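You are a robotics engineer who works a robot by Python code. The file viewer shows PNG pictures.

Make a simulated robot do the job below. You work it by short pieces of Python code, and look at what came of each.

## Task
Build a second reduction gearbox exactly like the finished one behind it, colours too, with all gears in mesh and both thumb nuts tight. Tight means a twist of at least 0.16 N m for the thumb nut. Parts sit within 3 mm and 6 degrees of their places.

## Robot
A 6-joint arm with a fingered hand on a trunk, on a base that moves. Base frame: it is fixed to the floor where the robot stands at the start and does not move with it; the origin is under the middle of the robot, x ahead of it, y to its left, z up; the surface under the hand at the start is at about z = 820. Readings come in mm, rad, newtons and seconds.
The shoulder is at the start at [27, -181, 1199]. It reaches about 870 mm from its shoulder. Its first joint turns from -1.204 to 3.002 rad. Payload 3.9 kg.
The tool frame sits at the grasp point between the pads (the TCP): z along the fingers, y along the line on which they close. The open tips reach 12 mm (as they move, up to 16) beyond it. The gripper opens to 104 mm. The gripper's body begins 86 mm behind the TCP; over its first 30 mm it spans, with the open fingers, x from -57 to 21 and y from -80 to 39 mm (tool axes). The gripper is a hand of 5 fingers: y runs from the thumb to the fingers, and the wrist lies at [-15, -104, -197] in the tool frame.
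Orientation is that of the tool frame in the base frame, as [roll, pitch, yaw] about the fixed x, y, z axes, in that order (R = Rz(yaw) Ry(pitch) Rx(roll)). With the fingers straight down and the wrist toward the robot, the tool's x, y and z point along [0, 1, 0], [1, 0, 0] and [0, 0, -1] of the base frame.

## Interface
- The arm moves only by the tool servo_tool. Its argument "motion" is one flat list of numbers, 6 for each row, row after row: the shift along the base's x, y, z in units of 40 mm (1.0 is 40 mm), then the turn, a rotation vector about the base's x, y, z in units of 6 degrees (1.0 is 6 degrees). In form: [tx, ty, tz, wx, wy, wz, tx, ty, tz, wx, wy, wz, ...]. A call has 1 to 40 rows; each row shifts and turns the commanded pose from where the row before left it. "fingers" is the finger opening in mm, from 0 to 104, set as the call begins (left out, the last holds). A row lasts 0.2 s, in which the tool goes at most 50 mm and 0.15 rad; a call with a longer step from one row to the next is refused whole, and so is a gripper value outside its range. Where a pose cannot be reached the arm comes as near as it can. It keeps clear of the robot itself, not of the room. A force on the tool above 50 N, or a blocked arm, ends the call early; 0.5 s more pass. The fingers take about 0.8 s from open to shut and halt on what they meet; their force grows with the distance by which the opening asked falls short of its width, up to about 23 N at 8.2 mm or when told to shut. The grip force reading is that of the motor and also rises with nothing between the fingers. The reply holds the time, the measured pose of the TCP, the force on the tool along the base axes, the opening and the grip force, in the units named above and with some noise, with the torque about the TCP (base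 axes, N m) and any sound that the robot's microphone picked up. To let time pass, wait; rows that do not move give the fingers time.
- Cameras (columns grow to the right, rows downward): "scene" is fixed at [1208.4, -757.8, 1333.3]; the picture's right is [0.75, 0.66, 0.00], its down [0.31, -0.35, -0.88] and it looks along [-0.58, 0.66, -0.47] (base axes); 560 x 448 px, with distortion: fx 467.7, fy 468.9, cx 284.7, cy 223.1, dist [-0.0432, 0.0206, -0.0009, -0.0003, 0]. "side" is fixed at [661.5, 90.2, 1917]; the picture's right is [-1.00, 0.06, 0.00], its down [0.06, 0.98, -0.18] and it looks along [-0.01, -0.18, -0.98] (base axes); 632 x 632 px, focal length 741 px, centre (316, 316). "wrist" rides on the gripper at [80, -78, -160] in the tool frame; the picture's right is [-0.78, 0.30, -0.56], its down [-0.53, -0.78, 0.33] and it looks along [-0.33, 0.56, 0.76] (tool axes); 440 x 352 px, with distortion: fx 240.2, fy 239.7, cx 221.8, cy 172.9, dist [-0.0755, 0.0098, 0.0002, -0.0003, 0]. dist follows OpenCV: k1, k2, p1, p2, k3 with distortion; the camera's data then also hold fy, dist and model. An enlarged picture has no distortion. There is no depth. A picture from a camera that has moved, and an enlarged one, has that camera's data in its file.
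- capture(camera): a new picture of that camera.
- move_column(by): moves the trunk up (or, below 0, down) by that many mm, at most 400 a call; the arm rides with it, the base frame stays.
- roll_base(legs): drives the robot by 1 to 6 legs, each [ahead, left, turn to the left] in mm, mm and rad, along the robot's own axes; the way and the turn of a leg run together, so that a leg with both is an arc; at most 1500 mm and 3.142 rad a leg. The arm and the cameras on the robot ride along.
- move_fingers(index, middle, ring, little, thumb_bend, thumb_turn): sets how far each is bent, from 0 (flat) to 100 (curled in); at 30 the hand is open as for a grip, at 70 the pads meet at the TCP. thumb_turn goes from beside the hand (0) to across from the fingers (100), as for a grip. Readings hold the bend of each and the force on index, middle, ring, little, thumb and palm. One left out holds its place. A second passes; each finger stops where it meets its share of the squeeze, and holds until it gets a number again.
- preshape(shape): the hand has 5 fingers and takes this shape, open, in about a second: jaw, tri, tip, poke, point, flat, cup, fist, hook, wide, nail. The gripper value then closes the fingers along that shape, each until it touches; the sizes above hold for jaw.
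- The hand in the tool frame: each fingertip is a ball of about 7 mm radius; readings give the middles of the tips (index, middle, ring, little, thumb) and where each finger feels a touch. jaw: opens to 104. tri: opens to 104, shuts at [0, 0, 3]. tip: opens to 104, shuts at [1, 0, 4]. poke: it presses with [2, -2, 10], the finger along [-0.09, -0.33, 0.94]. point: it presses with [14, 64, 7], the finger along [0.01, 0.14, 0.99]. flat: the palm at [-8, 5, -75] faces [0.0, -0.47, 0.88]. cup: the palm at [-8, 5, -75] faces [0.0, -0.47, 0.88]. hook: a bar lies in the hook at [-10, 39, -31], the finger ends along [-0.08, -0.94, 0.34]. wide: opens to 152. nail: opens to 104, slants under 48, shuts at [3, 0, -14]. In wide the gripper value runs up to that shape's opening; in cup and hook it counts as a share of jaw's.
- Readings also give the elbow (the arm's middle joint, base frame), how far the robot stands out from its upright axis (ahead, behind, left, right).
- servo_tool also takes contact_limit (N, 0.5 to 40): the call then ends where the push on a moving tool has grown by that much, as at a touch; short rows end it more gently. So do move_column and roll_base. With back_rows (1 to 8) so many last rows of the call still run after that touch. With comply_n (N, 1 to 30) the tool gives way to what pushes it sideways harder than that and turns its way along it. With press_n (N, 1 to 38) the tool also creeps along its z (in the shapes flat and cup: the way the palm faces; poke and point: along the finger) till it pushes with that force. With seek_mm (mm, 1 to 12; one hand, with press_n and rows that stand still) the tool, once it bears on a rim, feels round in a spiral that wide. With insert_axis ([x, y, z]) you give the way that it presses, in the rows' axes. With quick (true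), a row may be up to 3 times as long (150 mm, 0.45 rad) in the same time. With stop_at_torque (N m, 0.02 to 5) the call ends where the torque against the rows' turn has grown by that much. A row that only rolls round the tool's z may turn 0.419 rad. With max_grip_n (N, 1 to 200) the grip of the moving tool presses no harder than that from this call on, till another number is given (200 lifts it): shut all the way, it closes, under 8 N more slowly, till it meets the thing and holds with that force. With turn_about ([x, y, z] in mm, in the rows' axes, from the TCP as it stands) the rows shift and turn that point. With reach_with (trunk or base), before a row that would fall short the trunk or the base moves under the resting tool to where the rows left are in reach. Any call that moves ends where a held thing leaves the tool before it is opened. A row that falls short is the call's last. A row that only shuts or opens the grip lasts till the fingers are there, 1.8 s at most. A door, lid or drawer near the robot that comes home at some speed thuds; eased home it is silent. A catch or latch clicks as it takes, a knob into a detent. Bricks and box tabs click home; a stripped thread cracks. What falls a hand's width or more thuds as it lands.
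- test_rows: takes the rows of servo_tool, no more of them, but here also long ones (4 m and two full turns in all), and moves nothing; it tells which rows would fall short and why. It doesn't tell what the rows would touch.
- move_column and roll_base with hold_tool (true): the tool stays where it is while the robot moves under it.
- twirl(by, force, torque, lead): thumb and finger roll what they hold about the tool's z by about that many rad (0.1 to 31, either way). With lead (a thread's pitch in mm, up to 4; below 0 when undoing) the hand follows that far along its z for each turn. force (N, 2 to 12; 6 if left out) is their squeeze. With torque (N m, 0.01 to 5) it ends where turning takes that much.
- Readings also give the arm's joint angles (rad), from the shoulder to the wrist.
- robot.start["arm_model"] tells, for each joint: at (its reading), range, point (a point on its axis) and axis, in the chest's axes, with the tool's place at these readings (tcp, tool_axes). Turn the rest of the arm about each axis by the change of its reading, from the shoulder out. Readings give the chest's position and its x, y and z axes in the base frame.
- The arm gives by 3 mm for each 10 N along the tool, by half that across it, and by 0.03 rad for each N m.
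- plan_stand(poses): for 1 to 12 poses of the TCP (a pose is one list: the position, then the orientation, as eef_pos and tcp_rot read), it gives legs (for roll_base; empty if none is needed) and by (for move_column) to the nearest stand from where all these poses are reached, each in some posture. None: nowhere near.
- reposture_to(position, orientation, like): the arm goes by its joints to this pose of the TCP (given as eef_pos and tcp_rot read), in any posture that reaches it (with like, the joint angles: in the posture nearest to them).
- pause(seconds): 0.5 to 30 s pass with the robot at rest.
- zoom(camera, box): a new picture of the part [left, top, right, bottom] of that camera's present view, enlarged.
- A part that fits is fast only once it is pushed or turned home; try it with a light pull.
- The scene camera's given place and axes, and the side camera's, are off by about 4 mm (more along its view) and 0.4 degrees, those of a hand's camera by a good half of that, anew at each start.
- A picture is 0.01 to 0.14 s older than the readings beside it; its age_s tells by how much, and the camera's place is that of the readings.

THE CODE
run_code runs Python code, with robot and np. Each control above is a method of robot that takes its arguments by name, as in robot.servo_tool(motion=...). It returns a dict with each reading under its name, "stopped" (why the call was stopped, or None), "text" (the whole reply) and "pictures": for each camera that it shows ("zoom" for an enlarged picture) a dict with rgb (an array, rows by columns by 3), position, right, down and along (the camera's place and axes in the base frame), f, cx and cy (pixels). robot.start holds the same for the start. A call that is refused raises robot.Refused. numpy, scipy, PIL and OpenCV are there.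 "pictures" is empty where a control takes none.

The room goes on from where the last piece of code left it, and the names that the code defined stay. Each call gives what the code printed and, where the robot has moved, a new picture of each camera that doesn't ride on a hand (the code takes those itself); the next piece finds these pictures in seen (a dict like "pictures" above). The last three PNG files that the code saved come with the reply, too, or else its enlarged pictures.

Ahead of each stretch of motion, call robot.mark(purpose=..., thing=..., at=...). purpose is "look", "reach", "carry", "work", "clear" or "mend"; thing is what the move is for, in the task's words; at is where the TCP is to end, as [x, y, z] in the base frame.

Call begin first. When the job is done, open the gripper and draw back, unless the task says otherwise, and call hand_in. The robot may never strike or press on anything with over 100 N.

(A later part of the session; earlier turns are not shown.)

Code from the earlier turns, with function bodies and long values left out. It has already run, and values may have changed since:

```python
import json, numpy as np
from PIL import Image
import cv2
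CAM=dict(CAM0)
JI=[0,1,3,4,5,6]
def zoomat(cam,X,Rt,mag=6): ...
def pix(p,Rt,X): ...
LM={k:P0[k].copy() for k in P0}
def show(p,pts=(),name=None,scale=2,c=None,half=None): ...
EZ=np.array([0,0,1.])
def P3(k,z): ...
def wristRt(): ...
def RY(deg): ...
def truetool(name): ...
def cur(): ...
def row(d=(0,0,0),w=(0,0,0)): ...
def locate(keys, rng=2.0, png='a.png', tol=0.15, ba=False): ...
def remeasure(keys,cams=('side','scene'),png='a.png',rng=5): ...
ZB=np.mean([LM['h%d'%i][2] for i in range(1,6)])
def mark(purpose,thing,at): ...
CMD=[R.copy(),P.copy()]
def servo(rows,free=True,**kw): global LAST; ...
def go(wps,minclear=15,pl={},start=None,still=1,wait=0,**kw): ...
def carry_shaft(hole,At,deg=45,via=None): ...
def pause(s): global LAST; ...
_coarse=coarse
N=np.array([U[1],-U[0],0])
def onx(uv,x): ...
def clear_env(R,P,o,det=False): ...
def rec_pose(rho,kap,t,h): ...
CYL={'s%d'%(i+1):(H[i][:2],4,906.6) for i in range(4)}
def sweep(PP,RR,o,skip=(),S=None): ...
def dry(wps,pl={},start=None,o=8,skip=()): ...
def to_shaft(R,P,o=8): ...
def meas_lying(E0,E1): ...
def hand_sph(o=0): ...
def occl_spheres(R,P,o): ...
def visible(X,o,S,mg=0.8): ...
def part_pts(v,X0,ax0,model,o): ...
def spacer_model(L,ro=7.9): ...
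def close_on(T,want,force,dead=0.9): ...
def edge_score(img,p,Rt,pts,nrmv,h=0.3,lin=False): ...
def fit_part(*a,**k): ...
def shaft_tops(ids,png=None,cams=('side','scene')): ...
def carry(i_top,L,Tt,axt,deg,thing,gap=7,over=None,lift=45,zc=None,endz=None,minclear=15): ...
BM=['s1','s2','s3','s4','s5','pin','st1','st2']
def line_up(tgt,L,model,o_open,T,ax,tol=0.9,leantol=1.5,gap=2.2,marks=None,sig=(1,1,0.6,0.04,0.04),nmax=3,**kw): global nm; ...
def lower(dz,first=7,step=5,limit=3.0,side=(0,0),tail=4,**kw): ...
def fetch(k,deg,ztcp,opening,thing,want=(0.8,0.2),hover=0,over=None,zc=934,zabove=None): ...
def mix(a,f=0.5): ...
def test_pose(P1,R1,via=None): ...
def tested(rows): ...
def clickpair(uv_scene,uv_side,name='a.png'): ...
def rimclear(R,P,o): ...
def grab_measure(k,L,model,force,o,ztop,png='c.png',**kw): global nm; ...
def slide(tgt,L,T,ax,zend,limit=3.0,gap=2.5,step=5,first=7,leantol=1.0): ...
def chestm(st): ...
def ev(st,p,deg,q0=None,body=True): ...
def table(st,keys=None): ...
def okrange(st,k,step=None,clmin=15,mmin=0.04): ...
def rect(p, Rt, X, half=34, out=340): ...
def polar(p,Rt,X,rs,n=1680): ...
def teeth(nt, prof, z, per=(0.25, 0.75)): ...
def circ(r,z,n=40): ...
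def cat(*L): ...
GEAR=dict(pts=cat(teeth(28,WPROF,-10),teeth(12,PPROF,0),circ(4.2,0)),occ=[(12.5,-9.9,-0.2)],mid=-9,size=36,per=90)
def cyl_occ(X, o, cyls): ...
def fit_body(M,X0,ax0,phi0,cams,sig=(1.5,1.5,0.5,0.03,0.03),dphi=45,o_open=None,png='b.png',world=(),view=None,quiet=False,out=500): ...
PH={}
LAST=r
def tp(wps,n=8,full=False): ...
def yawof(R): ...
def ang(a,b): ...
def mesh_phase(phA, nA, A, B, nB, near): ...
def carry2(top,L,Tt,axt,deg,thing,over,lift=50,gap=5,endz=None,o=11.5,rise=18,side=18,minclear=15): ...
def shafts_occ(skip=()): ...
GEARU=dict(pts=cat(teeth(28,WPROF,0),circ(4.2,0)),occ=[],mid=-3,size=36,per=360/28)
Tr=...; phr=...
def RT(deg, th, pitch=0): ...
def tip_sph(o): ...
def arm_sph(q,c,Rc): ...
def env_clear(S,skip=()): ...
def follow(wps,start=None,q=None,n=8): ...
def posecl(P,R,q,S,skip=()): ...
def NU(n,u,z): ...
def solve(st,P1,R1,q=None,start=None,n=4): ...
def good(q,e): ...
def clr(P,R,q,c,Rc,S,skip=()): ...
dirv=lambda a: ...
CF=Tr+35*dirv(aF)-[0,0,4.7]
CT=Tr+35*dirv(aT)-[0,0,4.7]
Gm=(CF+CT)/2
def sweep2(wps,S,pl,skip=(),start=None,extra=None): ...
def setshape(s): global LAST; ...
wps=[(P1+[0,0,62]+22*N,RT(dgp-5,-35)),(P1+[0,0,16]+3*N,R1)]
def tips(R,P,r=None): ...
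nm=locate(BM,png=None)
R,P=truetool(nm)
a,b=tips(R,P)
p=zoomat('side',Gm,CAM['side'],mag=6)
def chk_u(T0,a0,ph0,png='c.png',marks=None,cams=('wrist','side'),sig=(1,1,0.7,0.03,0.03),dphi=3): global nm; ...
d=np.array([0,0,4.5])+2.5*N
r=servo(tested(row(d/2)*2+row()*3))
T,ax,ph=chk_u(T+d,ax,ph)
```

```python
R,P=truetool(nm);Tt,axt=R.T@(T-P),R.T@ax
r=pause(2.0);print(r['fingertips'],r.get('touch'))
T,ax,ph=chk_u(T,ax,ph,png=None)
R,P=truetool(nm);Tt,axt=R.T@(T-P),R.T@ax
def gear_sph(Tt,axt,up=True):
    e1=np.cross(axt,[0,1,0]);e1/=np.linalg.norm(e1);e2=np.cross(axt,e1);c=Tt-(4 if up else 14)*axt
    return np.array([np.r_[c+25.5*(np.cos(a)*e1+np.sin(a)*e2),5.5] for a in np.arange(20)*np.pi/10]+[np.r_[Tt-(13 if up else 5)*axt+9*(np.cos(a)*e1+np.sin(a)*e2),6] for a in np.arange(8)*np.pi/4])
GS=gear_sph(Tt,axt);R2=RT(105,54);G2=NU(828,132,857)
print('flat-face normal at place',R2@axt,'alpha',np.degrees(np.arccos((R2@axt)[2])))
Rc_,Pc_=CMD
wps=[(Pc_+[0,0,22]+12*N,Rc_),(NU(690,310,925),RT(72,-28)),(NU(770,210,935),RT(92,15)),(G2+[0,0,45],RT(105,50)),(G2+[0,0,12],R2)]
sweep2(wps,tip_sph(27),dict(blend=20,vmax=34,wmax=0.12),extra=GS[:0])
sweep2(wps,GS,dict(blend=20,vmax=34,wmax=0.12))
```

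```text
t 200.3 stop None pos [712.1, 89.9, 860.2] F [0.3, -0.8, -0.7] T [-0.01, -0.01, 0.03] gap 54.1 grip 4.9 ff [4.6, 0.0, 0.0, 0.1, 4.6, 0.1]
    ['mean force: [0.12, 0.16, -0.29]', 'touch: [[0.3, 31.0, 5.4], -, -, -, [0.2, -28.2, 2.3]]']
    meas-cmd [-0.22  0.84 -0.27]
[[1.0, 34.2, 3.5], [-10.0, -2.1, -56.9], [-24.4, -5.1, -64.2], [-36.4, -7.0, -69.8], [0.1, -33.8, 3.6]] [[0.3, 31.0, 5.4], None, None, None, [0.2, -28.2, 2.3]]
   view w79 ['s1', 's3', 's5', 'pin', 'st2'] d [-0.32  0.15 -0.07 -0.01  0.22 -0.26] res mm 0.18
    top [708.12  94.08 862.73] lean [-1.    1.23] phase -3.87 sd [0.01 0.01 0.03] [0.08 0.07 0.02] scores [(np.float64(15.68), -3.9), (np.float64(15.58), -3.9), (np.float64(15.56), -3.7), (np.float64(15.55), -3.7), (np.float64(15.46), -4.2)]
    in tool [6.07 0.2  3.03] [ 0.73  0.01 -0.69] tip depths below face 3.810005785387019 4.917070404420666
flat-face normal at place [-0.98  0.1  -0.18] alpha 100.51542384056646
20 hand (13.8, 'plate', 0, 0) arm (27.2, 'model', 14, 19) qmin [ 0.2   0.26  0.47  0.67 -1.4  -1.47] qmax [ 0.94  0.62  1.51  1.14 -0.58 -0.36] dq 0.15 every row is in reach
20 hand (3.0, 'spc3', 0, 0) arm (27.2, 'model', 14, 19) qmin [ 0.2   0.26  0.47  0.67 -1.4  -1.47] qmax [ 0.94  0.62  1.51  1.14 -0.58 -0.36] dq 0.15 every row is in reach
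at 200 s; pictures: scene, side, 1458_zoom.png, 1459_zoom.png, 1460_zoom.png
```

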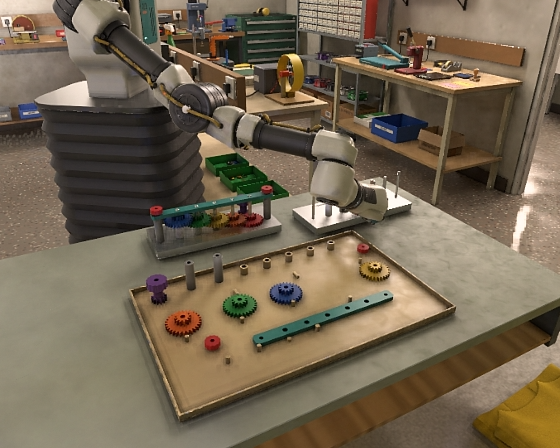

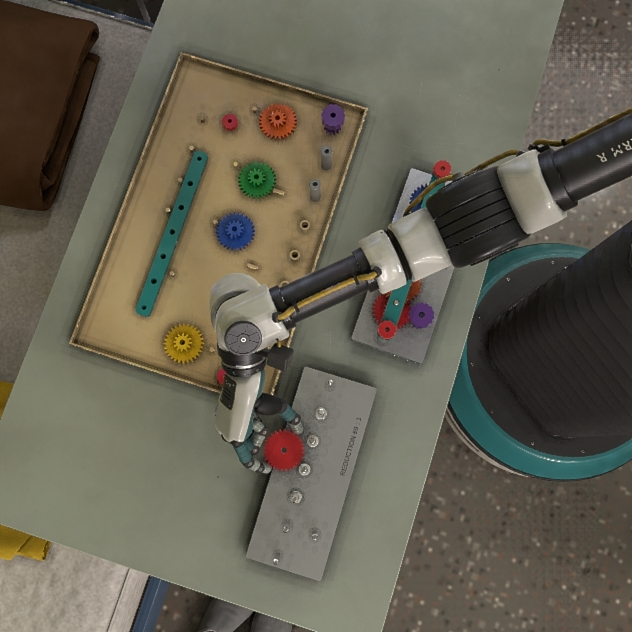

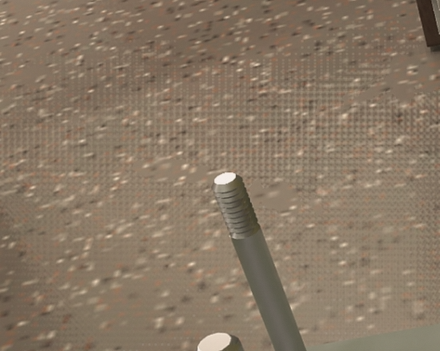

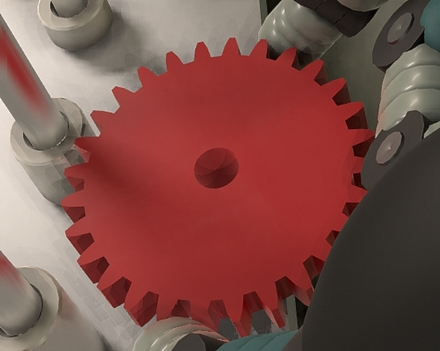

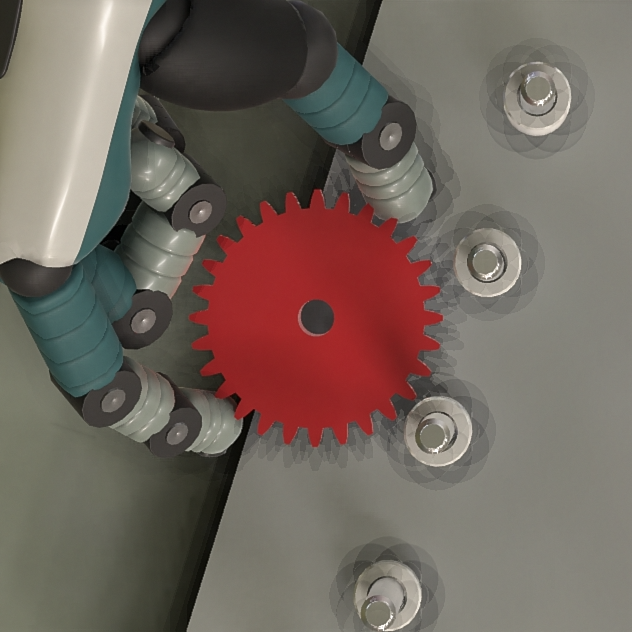

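```python
wps=[(Pc_+[0,0,20]+14*N,Rc_),(NU(695,315,900),RT(72,-28)),(NU(775,215,905),RT(92,12)),(G2+[0,0,38],RT(105,47)),(G2+[0,0,9],R2)]
pl=dict(blend=20,vmax=32,wmax=0.115)
sweep2(wps,tip_sph(27),pl);sweep2(wps,GS,pl)
mark('mend','red gear',G2)
r=go(wps,pl=pl,still=2,minclear=-30);print(r['fingertips'],r.get('touch'))
Wn,p=wristRt();Image.fromarray(cv2.resize(p['rgb'],None,fx=2,fy=2,interpolation=cv2.INTER_CUBIC)).save('a.png')
p=zoomat('scene',G2,CAM['scene'],mag=4);Image.fromarray(cv2.resize(p['rgb'],None,fx=1.5,fy=1.5,interpolation=cv2.INTER_CUBIC)).save('b.png')
p=zoomat('side',G2,CAM['side'],mag=4);Image.fromarray(p['rgb']).save('c.png')
```

```text
20 hand (13.6, 'plate', 0, 0) arm (25.9, 'model', 14, 19) qmin [ 0.2   0.26  0.41  0.7  -1.33 -1.49] qmax [ 1.    0.61  1.47  1.14 -0.57 -0.47] dq 0.14 every row is in reach
20 hand (3.3, 'spc3', 0, 0) arm (25.9, 'model', 14, 19) qmin [ 0.2   0.26  0.41  0.7  -1.33 -1.49] qmax [ 1.    0.61  1.47  1.14 -0.57 -0.47] dq 0.14 every row is in reach
t 205.9 stop None pos [821.7, -170.4, 864.9] F [-0.3, -0.4, 0.0] T [0.0, 0.0, -0.03] gap 54.2 grip 4.8 ff [4.9, 0.0, 0.0, 0.1, 4.8, 0.1]
    ['mean force: [0.04, 0.01, -0.26]', 'touch: [[-0.4, 30.5, 4.1], -, -, -, [0.5, -27.9, 3.6]]', "joints allow a turn about the tool's z of: [0.524, -2.094]"]
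    meas-cmd [ 0.2  -0.15 -0.57] [-5.5  -2.17  4.56]
   rows 22 margin 0.37 clear 26 off [ 0.2  -0.15 -0.57] [-5.5  -2.17  4.56]
[[1.0, 34.2, 3.5], [-10.0, -2.1, -56.9], [-24.4, -5.1, -64.2], [-36.4, -7.0, -69.8], [0.1, -33.8, 3.6]] [[-0.4, 30.5, 4.1], None, None, None, [0.5, -27.9, 3.6]]
at 206 s; pictures: scene, side, a.png, b.png, c.png
```

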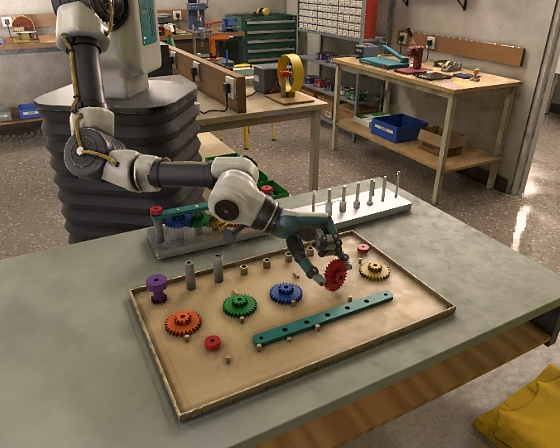

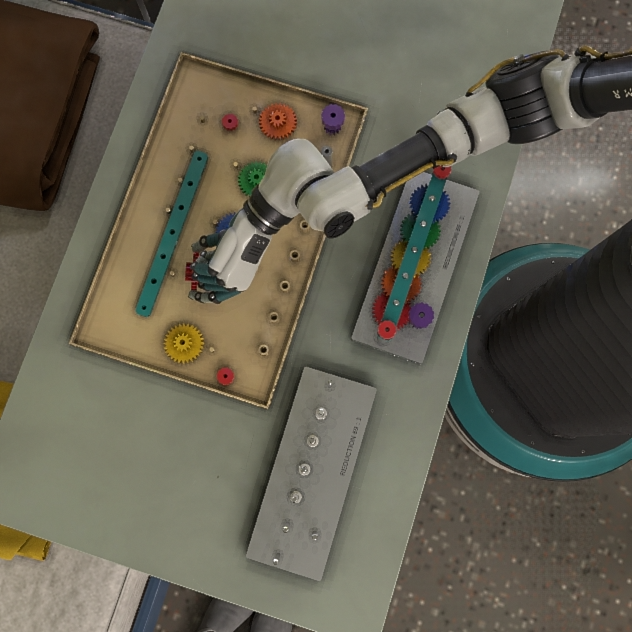

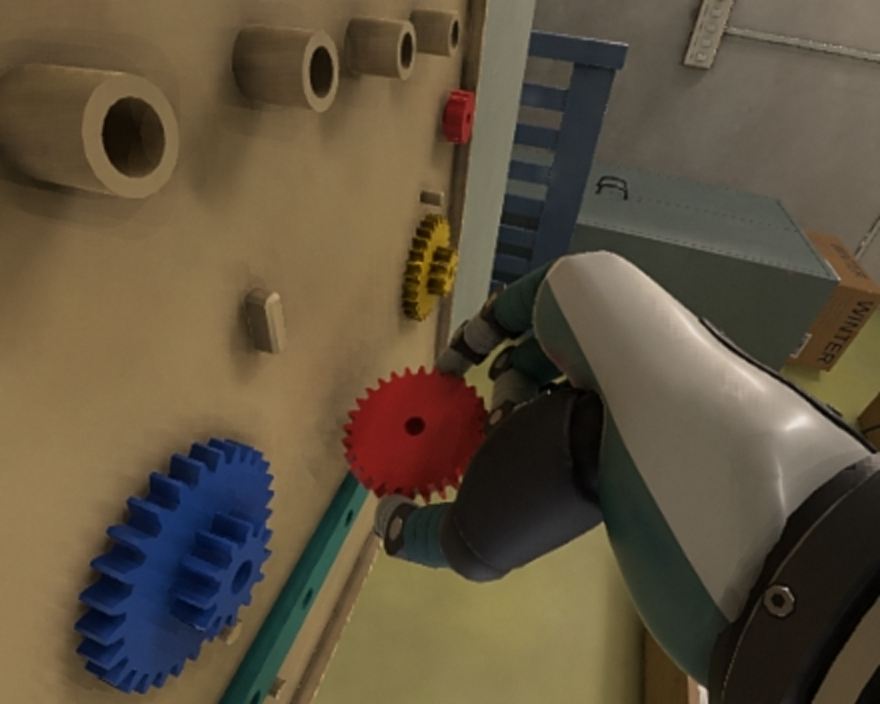

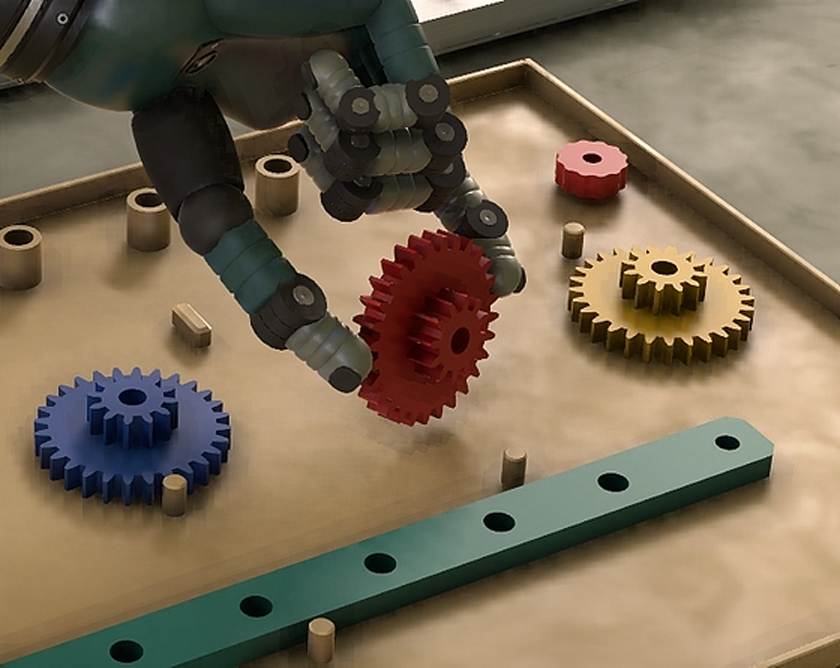

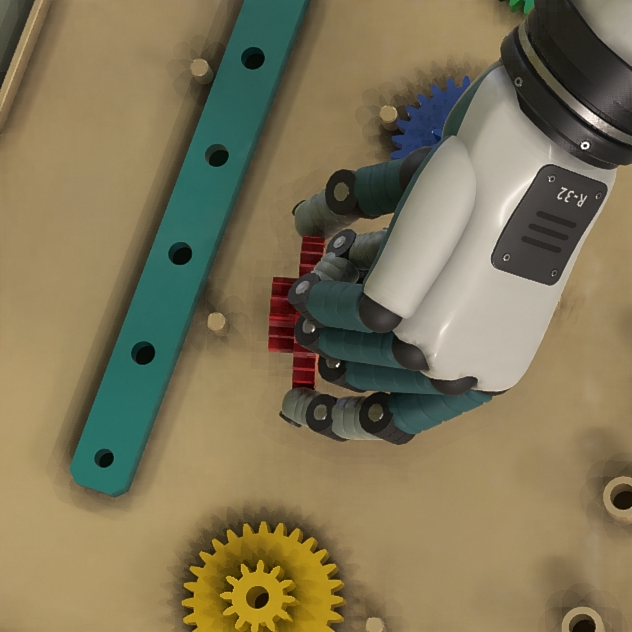

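```python
R,P=cur();hx=(R2@np.array([1.,0,0]))*[1,1,0];hx/=np.linalg.norm(hx);print(hx)
sweep2([(P+[0,0,-9],R),(P+[0,0,-14]+16*hx,R)],tip_sph(27),dict(blend=2,vmax=8))
r=servo(tested(row([0,0,-3])*2+row([0,0,-1.5])*3+row()),contact_limit=2.0);print(r['fingertips'],r.get('touch'))
R,P=cur();print(P)
p=zoomat('scene',G2,CAM['scene'],mag=6);Image.fromarray(cv2.resize(p['rgb'],None,fx=1.5,fy=1.5,interpolation=cv2.INTER_CUBIC)).save('b.png')
```

```text
[-1.   0.1 -0. ]
5 hand (19.9, 'table', 4, 4) arm (15.3, 'model', 14, 4) qmin [ 0.15  0.55  1.4   0.82 -0.57 -1.51] qmax [ 0.2   0.57  1.45  0.86 -0.55 -1.47] dq 0.02 every row is in reach
t 207.5 stop stopped in row 6: the force on the tool changed by as much as was asked; the commanded pose now lies on the row's line, as far along as the tool got pos [822.1, -170.7, 859.0] F [-0.6, 0.1, 1.7] T [0.0, 0.0, -0.01] gap 54.1 grip 5.2 ff [4.8, 0.0, 0.1, 0.0, 5.1, 0.0]
    ['touch: [[0.0, 30.1, 5.0], -, -, -, [-0.3, -29.3, 3.1]]', "joints allow a turn about the tool's z of: [0.524, -2.094]", "stopped in row 6: the force on the tool changed by as much as was asked; the commanded pose now lies on the row's line, as far along as the tool got"]
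[[1.0, 34.2, 3.5], [-10.0, -2.1, -56.9], [-24.4, -5.1, -64.2], [-36.4, -7.0, -69.8], [-1.7, -34.1, 2.8]] [[0.0, 30.1, 5.0], None, None, None, [-0.3, -29.3, 3.1]]
[ 822.18 -171.07  859.47]
at 207 s; pictures: scene, side, b.png
```

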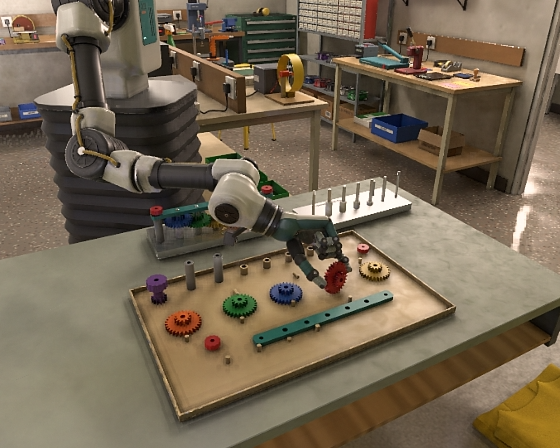

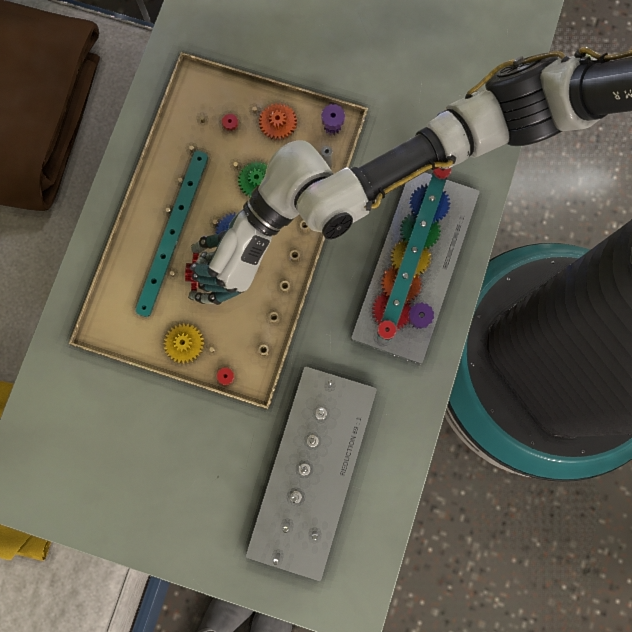

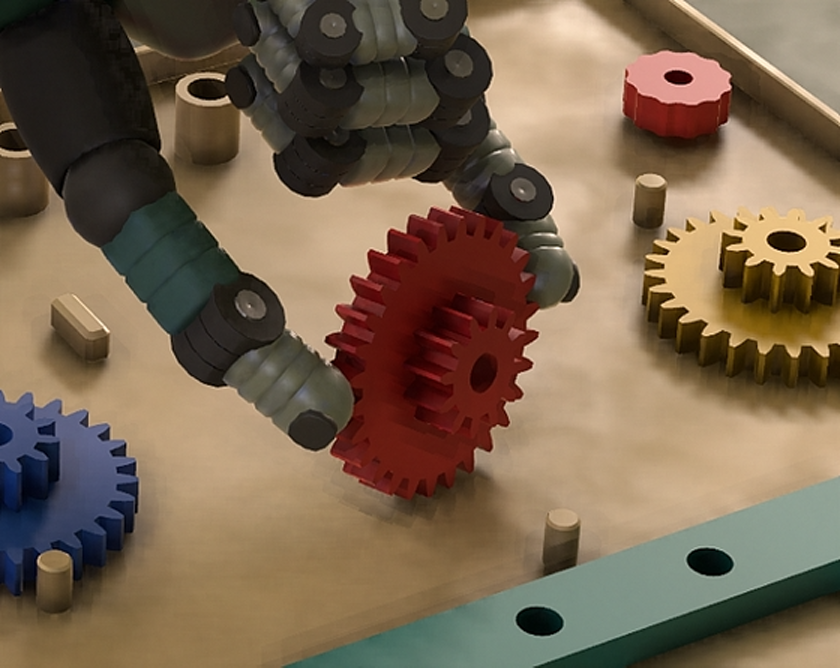

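```python
rows=[]
for dx,dz in [(2.5,0.6),(3,0.8),(3,0.9),(3,1.0),(2.5,1.1),(2,1.0)]: rows+=row(dx*hx+[0,0,-dz])
r=servo(tested(rows+row()*2),contact_limit=4.0);print(r['fingertips'],r.get('touch'))
R,P=cur();print(P)
p=zoomat('scene',G2,CAM['scene'],mag=6);Image.fromarray(cv2.resize(p['rgb'],None,fx=1.5,fy=1.5,interpolation=cv2.INTER_CUBIC)).save('b.png')
p=zoomat('side',G2,CAM['side'],mag=6);Image.fromarray(p['rgb']).save('c.png')
```

```text
t 209.2 stop None pos [804.9, -170.5, 852.4] F [0.2, -0.5, 0.7] T [0.0, -0.03, 0.04] gap 54.1 grip 4.9 ff [4.7, 0.1, 0.0, 0.0, 4.7, 0.0]
    ['mean force: [-0.22, -0.28, 0.51]', 'touch: [[0.0, 29.6, 4.1], -, -, -, [0.1, -28.7, 3.9]]', "joints allow a turn about the tool's z of: [0.524, -2.094]"]
    meas-cmd [-1.06 -0.75 -0.67] [ 0.88  1.46 -2.28]
[[1.0, 34.2, 3.5], [-10.0, -2.1, -56.9], [-24.4, -5.1, -64.2], [-36.4, -7.0, -69.8], [-0.2, -34.0, 2.7]] [[0.0, 29.6, 4.1], None, None, None, [0.1, -28.7, 3.9]]
[ 805.19 -170.26  853.41]
at 209 s; pictures: scene, side, b.png, c.png
```

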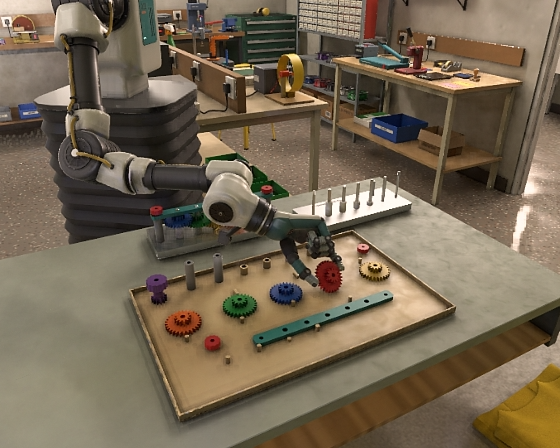

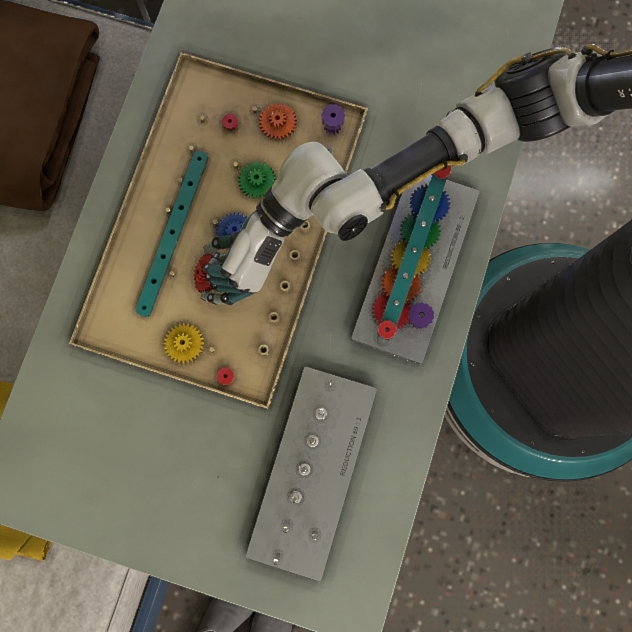

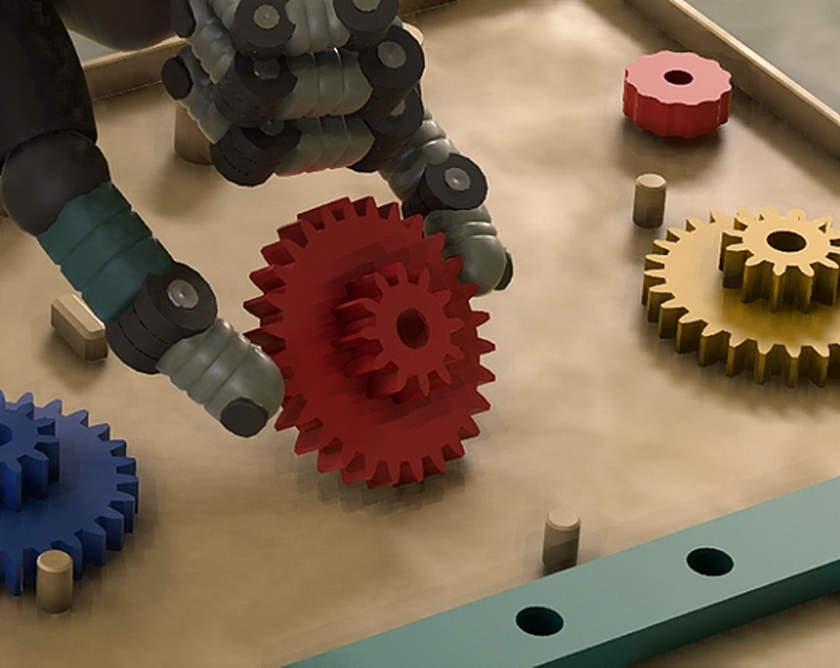

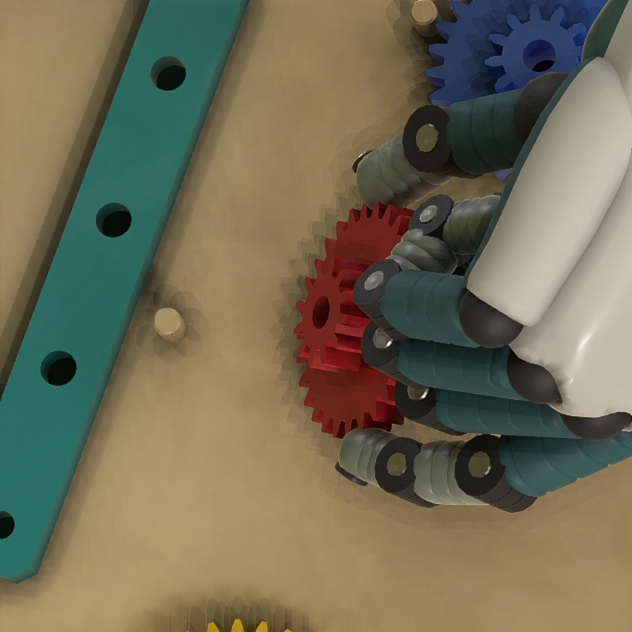

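```python
for k in ('orange','yellow','green','blue'): CYL['w'+k]=(LM[k][:2],30,832.7)
R,P=CMD
wps=[(P+7*hx+[0,0,-5],RT(105,48)),(P+13*hx+[0,0,-14.5],RT(105,40))]
pl=dict(blend=4,vmax=6,wmax=0.05,v0=3,acc=3,vend=3)
sweep2(wps,tip_sph(31),pl)
r=go(wps,pl=pl,still=0,minclear=-30,contact_limit=4);print(r['fingertips'],r.get('touch'))
r=servo(row()*3,fingers=64);print(r['fingertips'],r.get('touch'))
p=zoomat('scene',G2,CAM['scene'],mag=6);Image.fromarray(cv2.resize(p['rgb'],None,fx=1.5,fy=1.5,interpolation=cv2.INTER_CUBIC)).save('b.png')
```

```text
6 hand (2.2, 'wblue', 0, 5) arm (18.0, 'model', 14, 0) qmin [ 0.15  0.56  1.42  0.82 -0.79 -1.45] qmax [ 0.22  0.58  1.46  0.9  -0.57 -1.37] dq 0.05 every row is in reach
t 210.9 stop None pos [791.7, -168.1, 839.3] F [-0.5, 0.1, -0.1] T [0.0, 0.0, -0.02] gap 53.6 grip 5.4 ff [4.7, 0.1, 0.1, 0.0, 4.6, 0.0]
    ['touch: [[0.1, 29.8, 4.2], -, -, -, [-1.1, -27.8, 2.9]]', "joints allow a turn about the tool's z of: [0.698, -1.92]"]
    meas-cmd [-1.15  0.58  0.14] [-3.07 -0.74  0.32]
   rows 6 margin 0.96 clear 18 off [-1.15  0.58  0.14] [-3.07 -0.74  0.32]
[[1.0, 34.2, 3.5], [-10.0, -2.1, -56.9], [-24.4, -5.1, -64.2], [-36.4, -7.0, -69.8], [-0.8, -34.1, 2.7]] [[0.1, 29.8, 4.2], None, None, None, [-1.1, -27.8, 2.9]]
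t 212.4 stop None pos [793.0, -167.8, 839.4] F [-0.1, 0.0, 0.7] T [0.03, -0.01, 0.01] gap 66.8 grip 0.0 ff [0.1, 0.0, 0.0, 0.0, 0.0, 0.0]
    ['mean force: [-0.03, 0.1, 0.16]', "joints allow a turn about the tool's z of: [0.698, -1.92]"]
    meas-cmd [0.09 0.41 0.27] [-3.16 -0.36  0.74]
[[0.6, 39.4, 4.0], [-8.4, -4.1, -47.7], [-24.7, -8.0, -56.8], [-36.9, -7.8, -64.4], [-0.3, -40.4, 2.8]] None
at 212 s; pictures: scene, side, b.png
```

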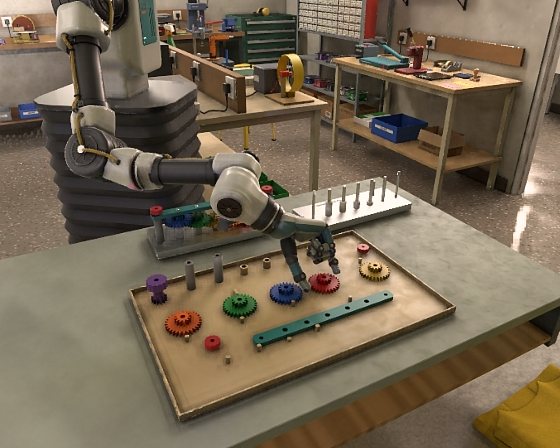

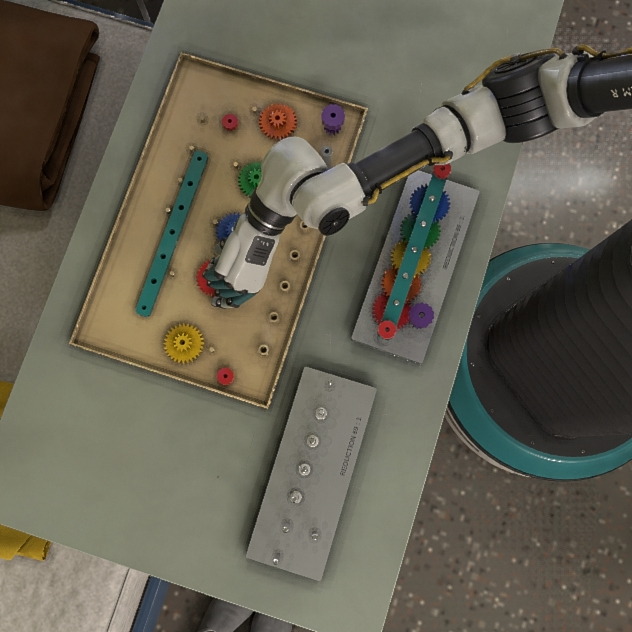

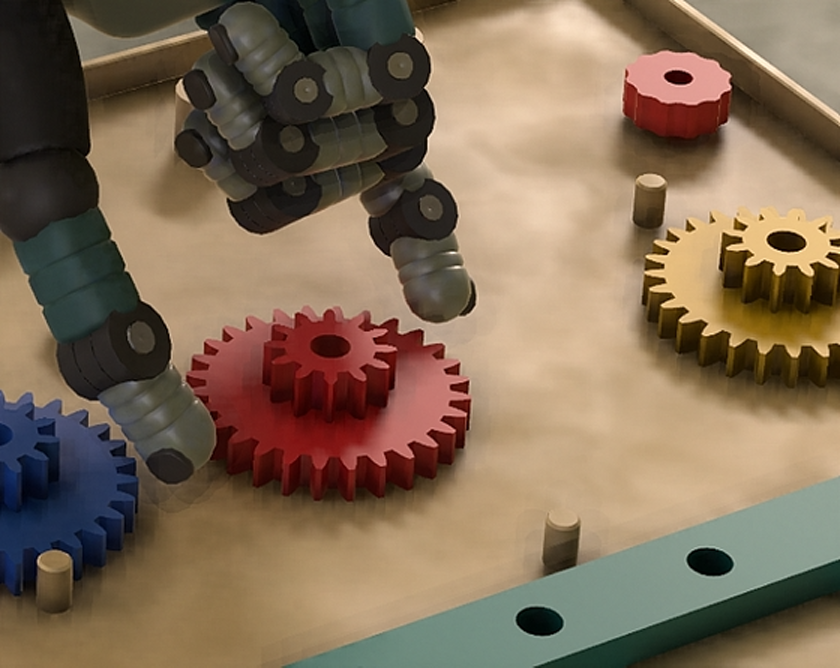

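```python
X0=np.array([795.,-168,842.5]);p=zoomat('scene',X0,CAM['scene']);Xc=_coarse(p,CAM['scene'],X0,4.2,rng=9);print(Xc)
T,ax,ph=fit_body(GEAR,Xc,EZ,0,('scene',),sig=(0.7,0.7,0.05,0.003,0.003),png='a.png')
LM['red']=T.copy();PH['red']=ph
fit_body(GEAR,LM['blue'],EZ,PH['blue'],('scene',),sig=(0.7,0.7,0.05,0.003,0.003),dphi=3,png=None);print(LM['blue'],PH['blue'])
remeasure(['yellow','nut2','br6','br0','orange','nut1'],png=None)
print('thumb-in-gap yaws',[(ph+5.56)%30+30*i for i in range(4)])
```

```text
[ 797.55 -167.76  842.5 ]
    top [ 797.41 -167.8   842.49] lean [0.02 0.05] phase 6.92 sd [0.05 0.06 0.05] [0.04 0.05 0.04] scores [(np.float64(7.75), 6.9), (np.float64(7.67), 7.0), (np.float64(6.97), -19.3), (np.float64(6.94), 32.7), (np.float64(6.92), -19.3)]
    top [ 764.48 -237.61  842.45] lean [ 0.02 -0.04] phase -26.63 sd [0.05 0.05 0.05] [0.04 0.05 0.04] scores [(np.float64(7.43), -26.6), (np.float64(7.43), -26.7), (np.float64(7.42), -26.6), (np.float64(7.41), -26.6), (np.float64(7.4), -26.6)]
[ 764.67 -237.69  842.45] -26.60961782239726
yellow [[-0.14, 0.05], [-0.09, -0.11]]
nut2 [[0.1, -0.09], [0.11, -0.16]]
br6 [[0.1, -0.04], [0.11, -0.11]]
br0 [[-0.09, 0.05], [-0.05, 0.0]]
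orange [[-0.0, -0.01], [0.12, -0.07]]
nut1 [[0.04, 0.01], [-0.03, 0.02]]
thumb-in-gap yaws [12.479883680813641, 42.47988368081364, 72.47988368081364, 102.47988368081364]
at 212 s; pictures: a.png
```

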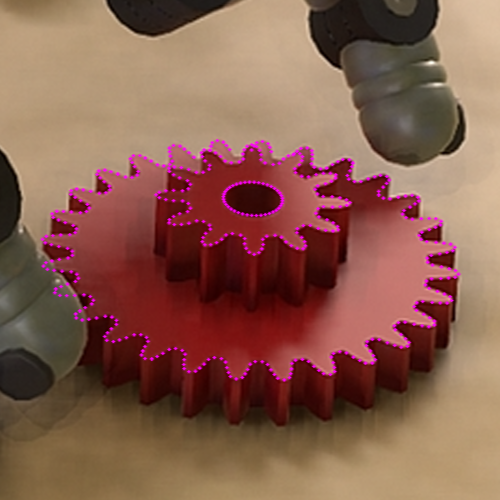

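```python
R,P=CMD;Rg=RY(42.5)
mark('reach','red gear',P3('red',840))
wps=[(P+[0,0,24],RT(102,32)),(P3('red',878),RT(70,8)),(P3('red',872),Rg)]
pl=dict(blend=15,vmax=36,wmax=0.14)
sweep2(wps,tip_sph(32),pl)
r=go(wps,pl=pl,still=0,minclear=10)
setshape('nail')
r=servo(row()*3,fingers=36);print(r['fingertips'],r['bend'])
R,P=cur()
p=zoomat('scene',P+[0,0,5],CAM['scene'],mag=6);f=np.array(r['fingertips'])
show(p,list(pix(p,CAM['scene'],P+f@R.T))+list(pix(p,CAM['scene'],P)),name='b.png',scale=2)
Wn,_=wristRt();p=zoomat('wrist',P,Wn,mag=2.5);show(p,list(pix(p,Wn,P+f@R.T))+list(pix(p,Wn,P)),name='c.png',scale=2);None
```

```text
13 hand (3.1, 'wblue', 0, 0) arm (31.3, 'model', 14, 0) qmin [ 0.23  0.5   1.31  0.42 -1.15 -1.34] qmax [ 0.46  0.6   1.43  0.89 -0.81  0.06] dq 0.15 every row is in reach
t 215.4 stop None pos [797.7, -166.8, 872.6] F [0.1, 0.3, -0.3] T [0.0, 0.04, 0.02] gap 66.8 grip 0.0 ff [0.0, 0.1, 0.0, 0.1, 0.1, 0.1]
    ["joints allow a turn about the tool's z of: [1.745, -1.047]"]
    meas-cmd [-0.17  0.86  0.24] [-2.58  0.74 -2.31]
   rows 13 margin 0.86 clear 31 off [-0.17  0.86  0.24] [-2.58  0.74 -2.31]
t 216.3 stop None pos [797.7, -166.5, 872.5] F [-0.4, -0.1, -0.3] T [0.02, 0.03, 0.03] gap 91.3 grip 0.1 ff [0.1, 0.0, 0.0, 0.0, 0.1, 0.0]
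[[-0.6, 58.0, 1.5], [-8.4, -4.1, -47.7], [-25.4, -8.0, -56.3], [-36.1, -8.0, -62.2], [0.6, -59.2, 1.7]]
t 218.4 stop None pos [797.7, -166.6, 872.5] F [1.1, -0.4, 0.1] T [0.0, 0.01, -0.01] gap 36.1 grip 0.0 ff [0.1, 0.0, 0.0, 0.2, 0.0, 0.0]
    ['mean force: [-0.02, -0.22, 0.06]', "joints allow a turn about the tool's z of: [1.745, -1.047]"]
    meas-cmd [-0.1   0.83  0.12] [-2.85  0.21  0.31]
[[2.4, 24.4, -14.1], [-9.0, -4.0, -47.2], [-25.2, -7.5, -55.1], [-36.1, -8.0, -62.2], [1.9, -26.2, -15.3]] [67.0, 93.0, 95.0, 96.0, 47.0, 100.0]
at 218 s; pictures: scene, side, b.png, c.png
```

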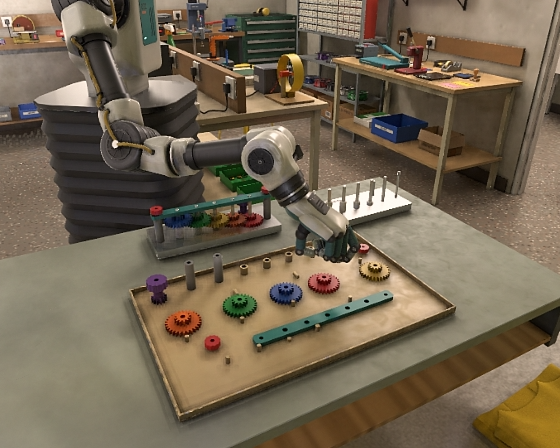

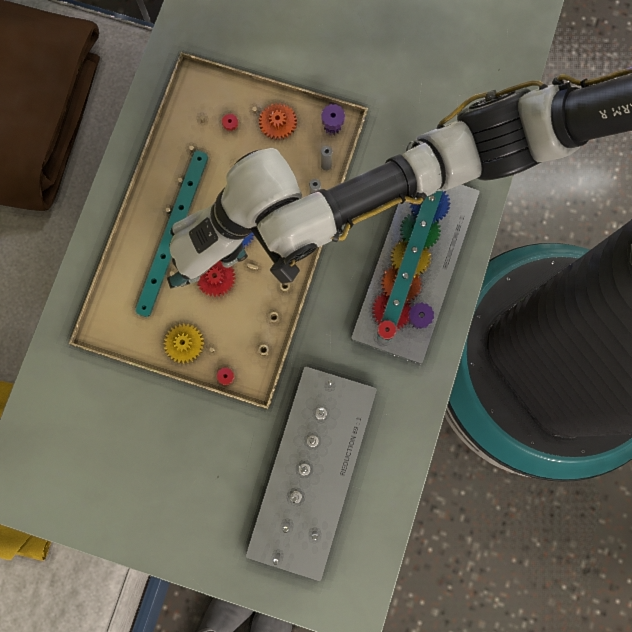

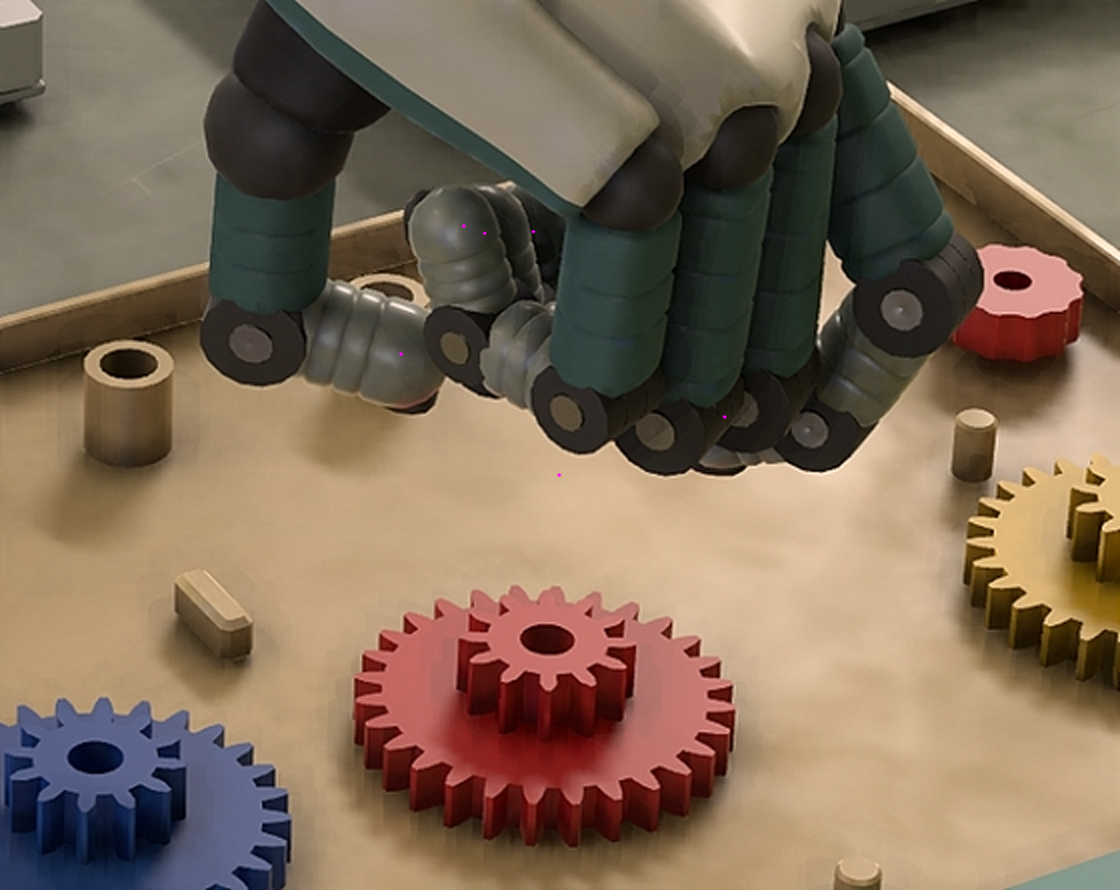

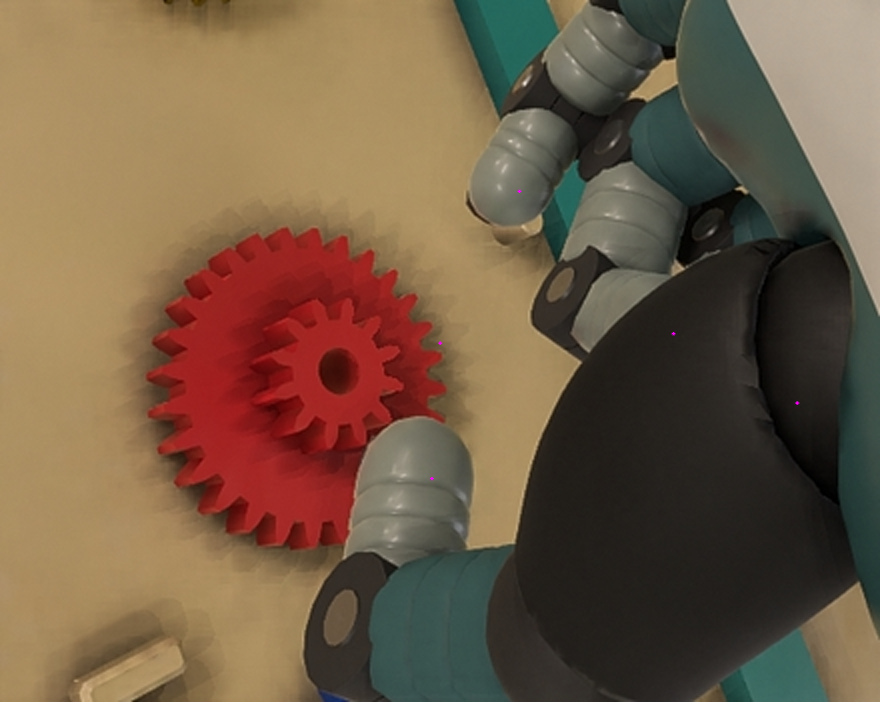

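```python
def nail_sph(o):
    # o: half the opening (tips' middles at y = o+6.4 and -(o+8))
    S=[(2.2,6.4+o,-14.2,7.2),(3.5,16+o,-15.5,7.3),(4.5,24+o,-17,8.3),(6,31+.8*o,-30,8),(7.5,39+.6*o,-41,10),(10,35+.3*o,-60,11),(12,30,-78,12),
       (2,-8-o,-15.2,8),(2,-20-o,-17,8.3),(2,-31-o,-19.5,9),(1.5,-32-.9*o,-35,10),(1,-33-.8*o,-55,12),(0,-47,-78,20),(0,-55,-95,25),
       (-9,5,-30,8),(-9,-4,-47,7.3),(-10,17,-31,8),(-10,27,-33,10),(-10,33,-55,11),(-29,19,-34,11),(-29,28,-58,12),(-45,11,-44,10.5),(-46,22,-62,11),(-48,20,-82,12),(-42,-40,-110,22),
       (-25,-7,-56,7.5),(-36,-8,-63,7),(-41,-6,-51,8),(-27,-3,-42,9),(-8,12,-88,14),(-13,-45,-125,35),(-13,-73,-156,36),(83,-82,-167,23),(50,-80,-160,10)]
    return np.array(S,float)
def overlay(S,cam,name,mag):
    R,P=cur();Rt=CAM[cam] if cam!='wrist' else wristRt()[0];p=zoomat(cam,P+[0,0,28],Rt,mag=mag);im=cv2.resize(p['rgb'],None,fx=2,fy=2,interpolation=cv2.INTER_CUBIC)
    for s in S:
        X=P+R@s[:3];u=pix(p,Rt,X)[0]*2;dd=(X-Rt[1])@Rt[0][2]
        if dd>60: cv2.circle(im,(int(u[0]),int(u[1])),int(s[3]*p['f']*2/dd),(0,255,255),1,cv2.LINE_AA)
    Image.fromarray(im).save(name)
overlay(nail_sph(18)[:30],'scene','b.png',6);overlay(nail_sph(18)[:30],'wrist','c.png',2.2)
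for k,dgs in [('red',(12.5,42.5,72.5)),('orange',(-52.3,)),('yellow',(-1.6,28.4,58.4)),('green',(-16.25,13.75,43.75)),('blue',(8.8,38.8,68.8,98.8))]:
    for dg in dgs:
        Rg=RY(dg);G=P3(k,825.8)-Rg@[2.2,-0.9,0];w=[(P3('red',940),RY(min(dg+40,42))),(G+[0,0,70],Rg),(G,Rg)];o=follow(w,n=4)[-1]
        print(k,dg,posecl(G,Rg,o[2],nail_sph(16),skip=[k,'w'+k]),np.round(o[2][JI],2),tp(w)[:60])
for i in (5,4,3,2,1):
    z=ZB+9*(5-i)+1.2;o_=[]
    for dg in (15,25,30,35,40,45,50,55,60):
        Rg=RY(dg);G=P3('s%d'%i,z)-Rg@[2.2,-0.9,0];S=nail_sph(15)
        a=min(env_clear(np.c_[G+[0,0,h]+S[:,:3]@Rg.T,S[:,3]],skip=['s%d'%i,'spc%d'%i]) for h in range(0,70,6))
        o_.append('%d: %s %s'%(dg,a,tp([(P3('red',960),RY(42)),(G+[0,0,80],Rg),(G,Rg)])[:6]))
    print(i,' | '.join(o_))
```

```text
red 12.5 ((11.7, 'pg9', 9), (17.9, 'model', 14)) [ 0.46  0.34  1.14 -0.07 -1.07  0.65] ok
red 42.5 ((5.3, 'pg9', 9), (33.1, 'model', 14)) [ 0.44  0.46  1.18  0.41 -1.    0.01] ok
red 72.5 ((4.2, 'wblue', 9), (73.3, 'model', 14)) [ 0.59  0.54  0.97  0.86 -1.1  -0.73] ok
orange -52.3 ((12.1, 'table', 0), (50.5, 'model', 7)) [ 0.05  0.71  1.41  0.07 -1.59  1.75] ok
yellow -1.6 ((-0.4, 'pg7', 9), (46.2, 'st1', 0)) [ 1.05  0.15  0.08 -0.59 -0.76  1.2 ] ok
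yellow 28.4 ((8.0, 'pg7', 8), (68.0, 'model', 14)) [ 0.83  0.22  0.58 -0.05 -0.79  0.33] ok
yellow 58.4 ((7.1, 'rim', 2), (127.4, 'model', 14)) [ 1.06  0.3   0.24  0.52 -0.74 -0.61] ok
green -16.25 ((-2.5, 'pg1', 2), (22.7, 'model', 14)) [ 0.1   0.6   1.46 -0.01 -1.31  1.22] ok
green 13.75 ((8.2, 'pg8', 8), (57.1, 'model', 8)) [-0.06  0.76  1.55  0.31 -0.99  0.82] ok
green 43.75 ((11.8, 'pg1', 19), (89.5, 'pil1', 1)) [-0.1   0.92  1.51  0.83 -0.78  0.15] ok
blue 8.8 ((0.4, 'pg2', 1), (12.1, 'model', 14)) [ 0.25  0.49  1.36  0.05 -1.13  0.75] ok
blue 38.8 ((12.1, 'table', 0), (35.8, 'model', 14)) [ 0.21  0.63  1.39  0.52 -0.97  0.16] ok
blue 68.8 ((11.2, 'wgreen', 9), (70.9, 'model', 14)) [ 0.32  0.71  1.22  1.02 -1.05 -0.59] ok
blue 98.8 ((10.3, 'wgreen', 9), (112.6, 'model', 13)) [ 0.67  0.67  0.75  1.15 -1.36 -1.36] ok
5 15: (-7.0, 's4', 26) ok | 25: (-1.0, 's4', 26) ok | 30: (2.4, 's4', 26) ok | 35: (5.8, 's4', 26) ok | 40: (8.2, 'plate', 0) ok | 45: (6.5, 'st2', 6) ok | 50: (4.1, 'st2', 6) ok | 55: (1.9, 'st2', 6) ok | 60: (-0.4, 'st2', 5) ok
4 15: (-4.9, 's3', 27) row 16 | 25: (1.9, 's3', 27) row 16 | 30: (4.7, 's3', 25) row 16 | 35: (6.6, 's3', 25) ok | 40: (8.8, 's3', 25) ok | 45: (9.5, 's5', 5) ok | 50: (6.1, 's5', 5) ok | 55: (2.8, 's5', 5) ok | 60: (-0.4, 's5', 5) ok
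3 15: (-2.9, 's2', 27) row 16 | 25: (2.6, 's2', 27) row 16 | 30: (5.9, 's2', 27) row 16 | 35: (8.5, 's2', 28) row 16 | 40: (11.0, 's2', 28) ok | 45: (12.7, 's4', 5) ok | 50: (10.0, 's4', 5) ok | 55: (7.4, 's4', 5) ok | 60: (5.2, 's4', 5) ok
2 15: (0.8, 's1', 28) row 16 | 25: (4.4, 's1', 28) row 16 | 30: (6.6, 's1', 28) row 16 | 35: (8.9, 's1', 28) row 17 | 40: (11.4, 's1', 28) ok | 45: (13.9, 's1', 28) ok | 50: (11.6, 'spc1', 8) ok | 55: (9.0, 'spc1', 8) ok | 60: (6.2, 's3', 2) ok
1 15: (4.9, 'st1', 28) row 16 | 25: (8.1, 'st1', 28) row 16 | 30: (10.2, 'st1', 28) row 16 | 35: (12.4, 'st1', 28) ok | 40: (14.7, 'st1', 28) ok | 45: (15.9, 's2', 1) ok | 50: (12.8, 's2', 2) ok | 55: (9.5, 's2', 2) ok | 60: (6.1, 's2', 2) ok
at 218 s; pictures: scene, side, b.png, c.png
```

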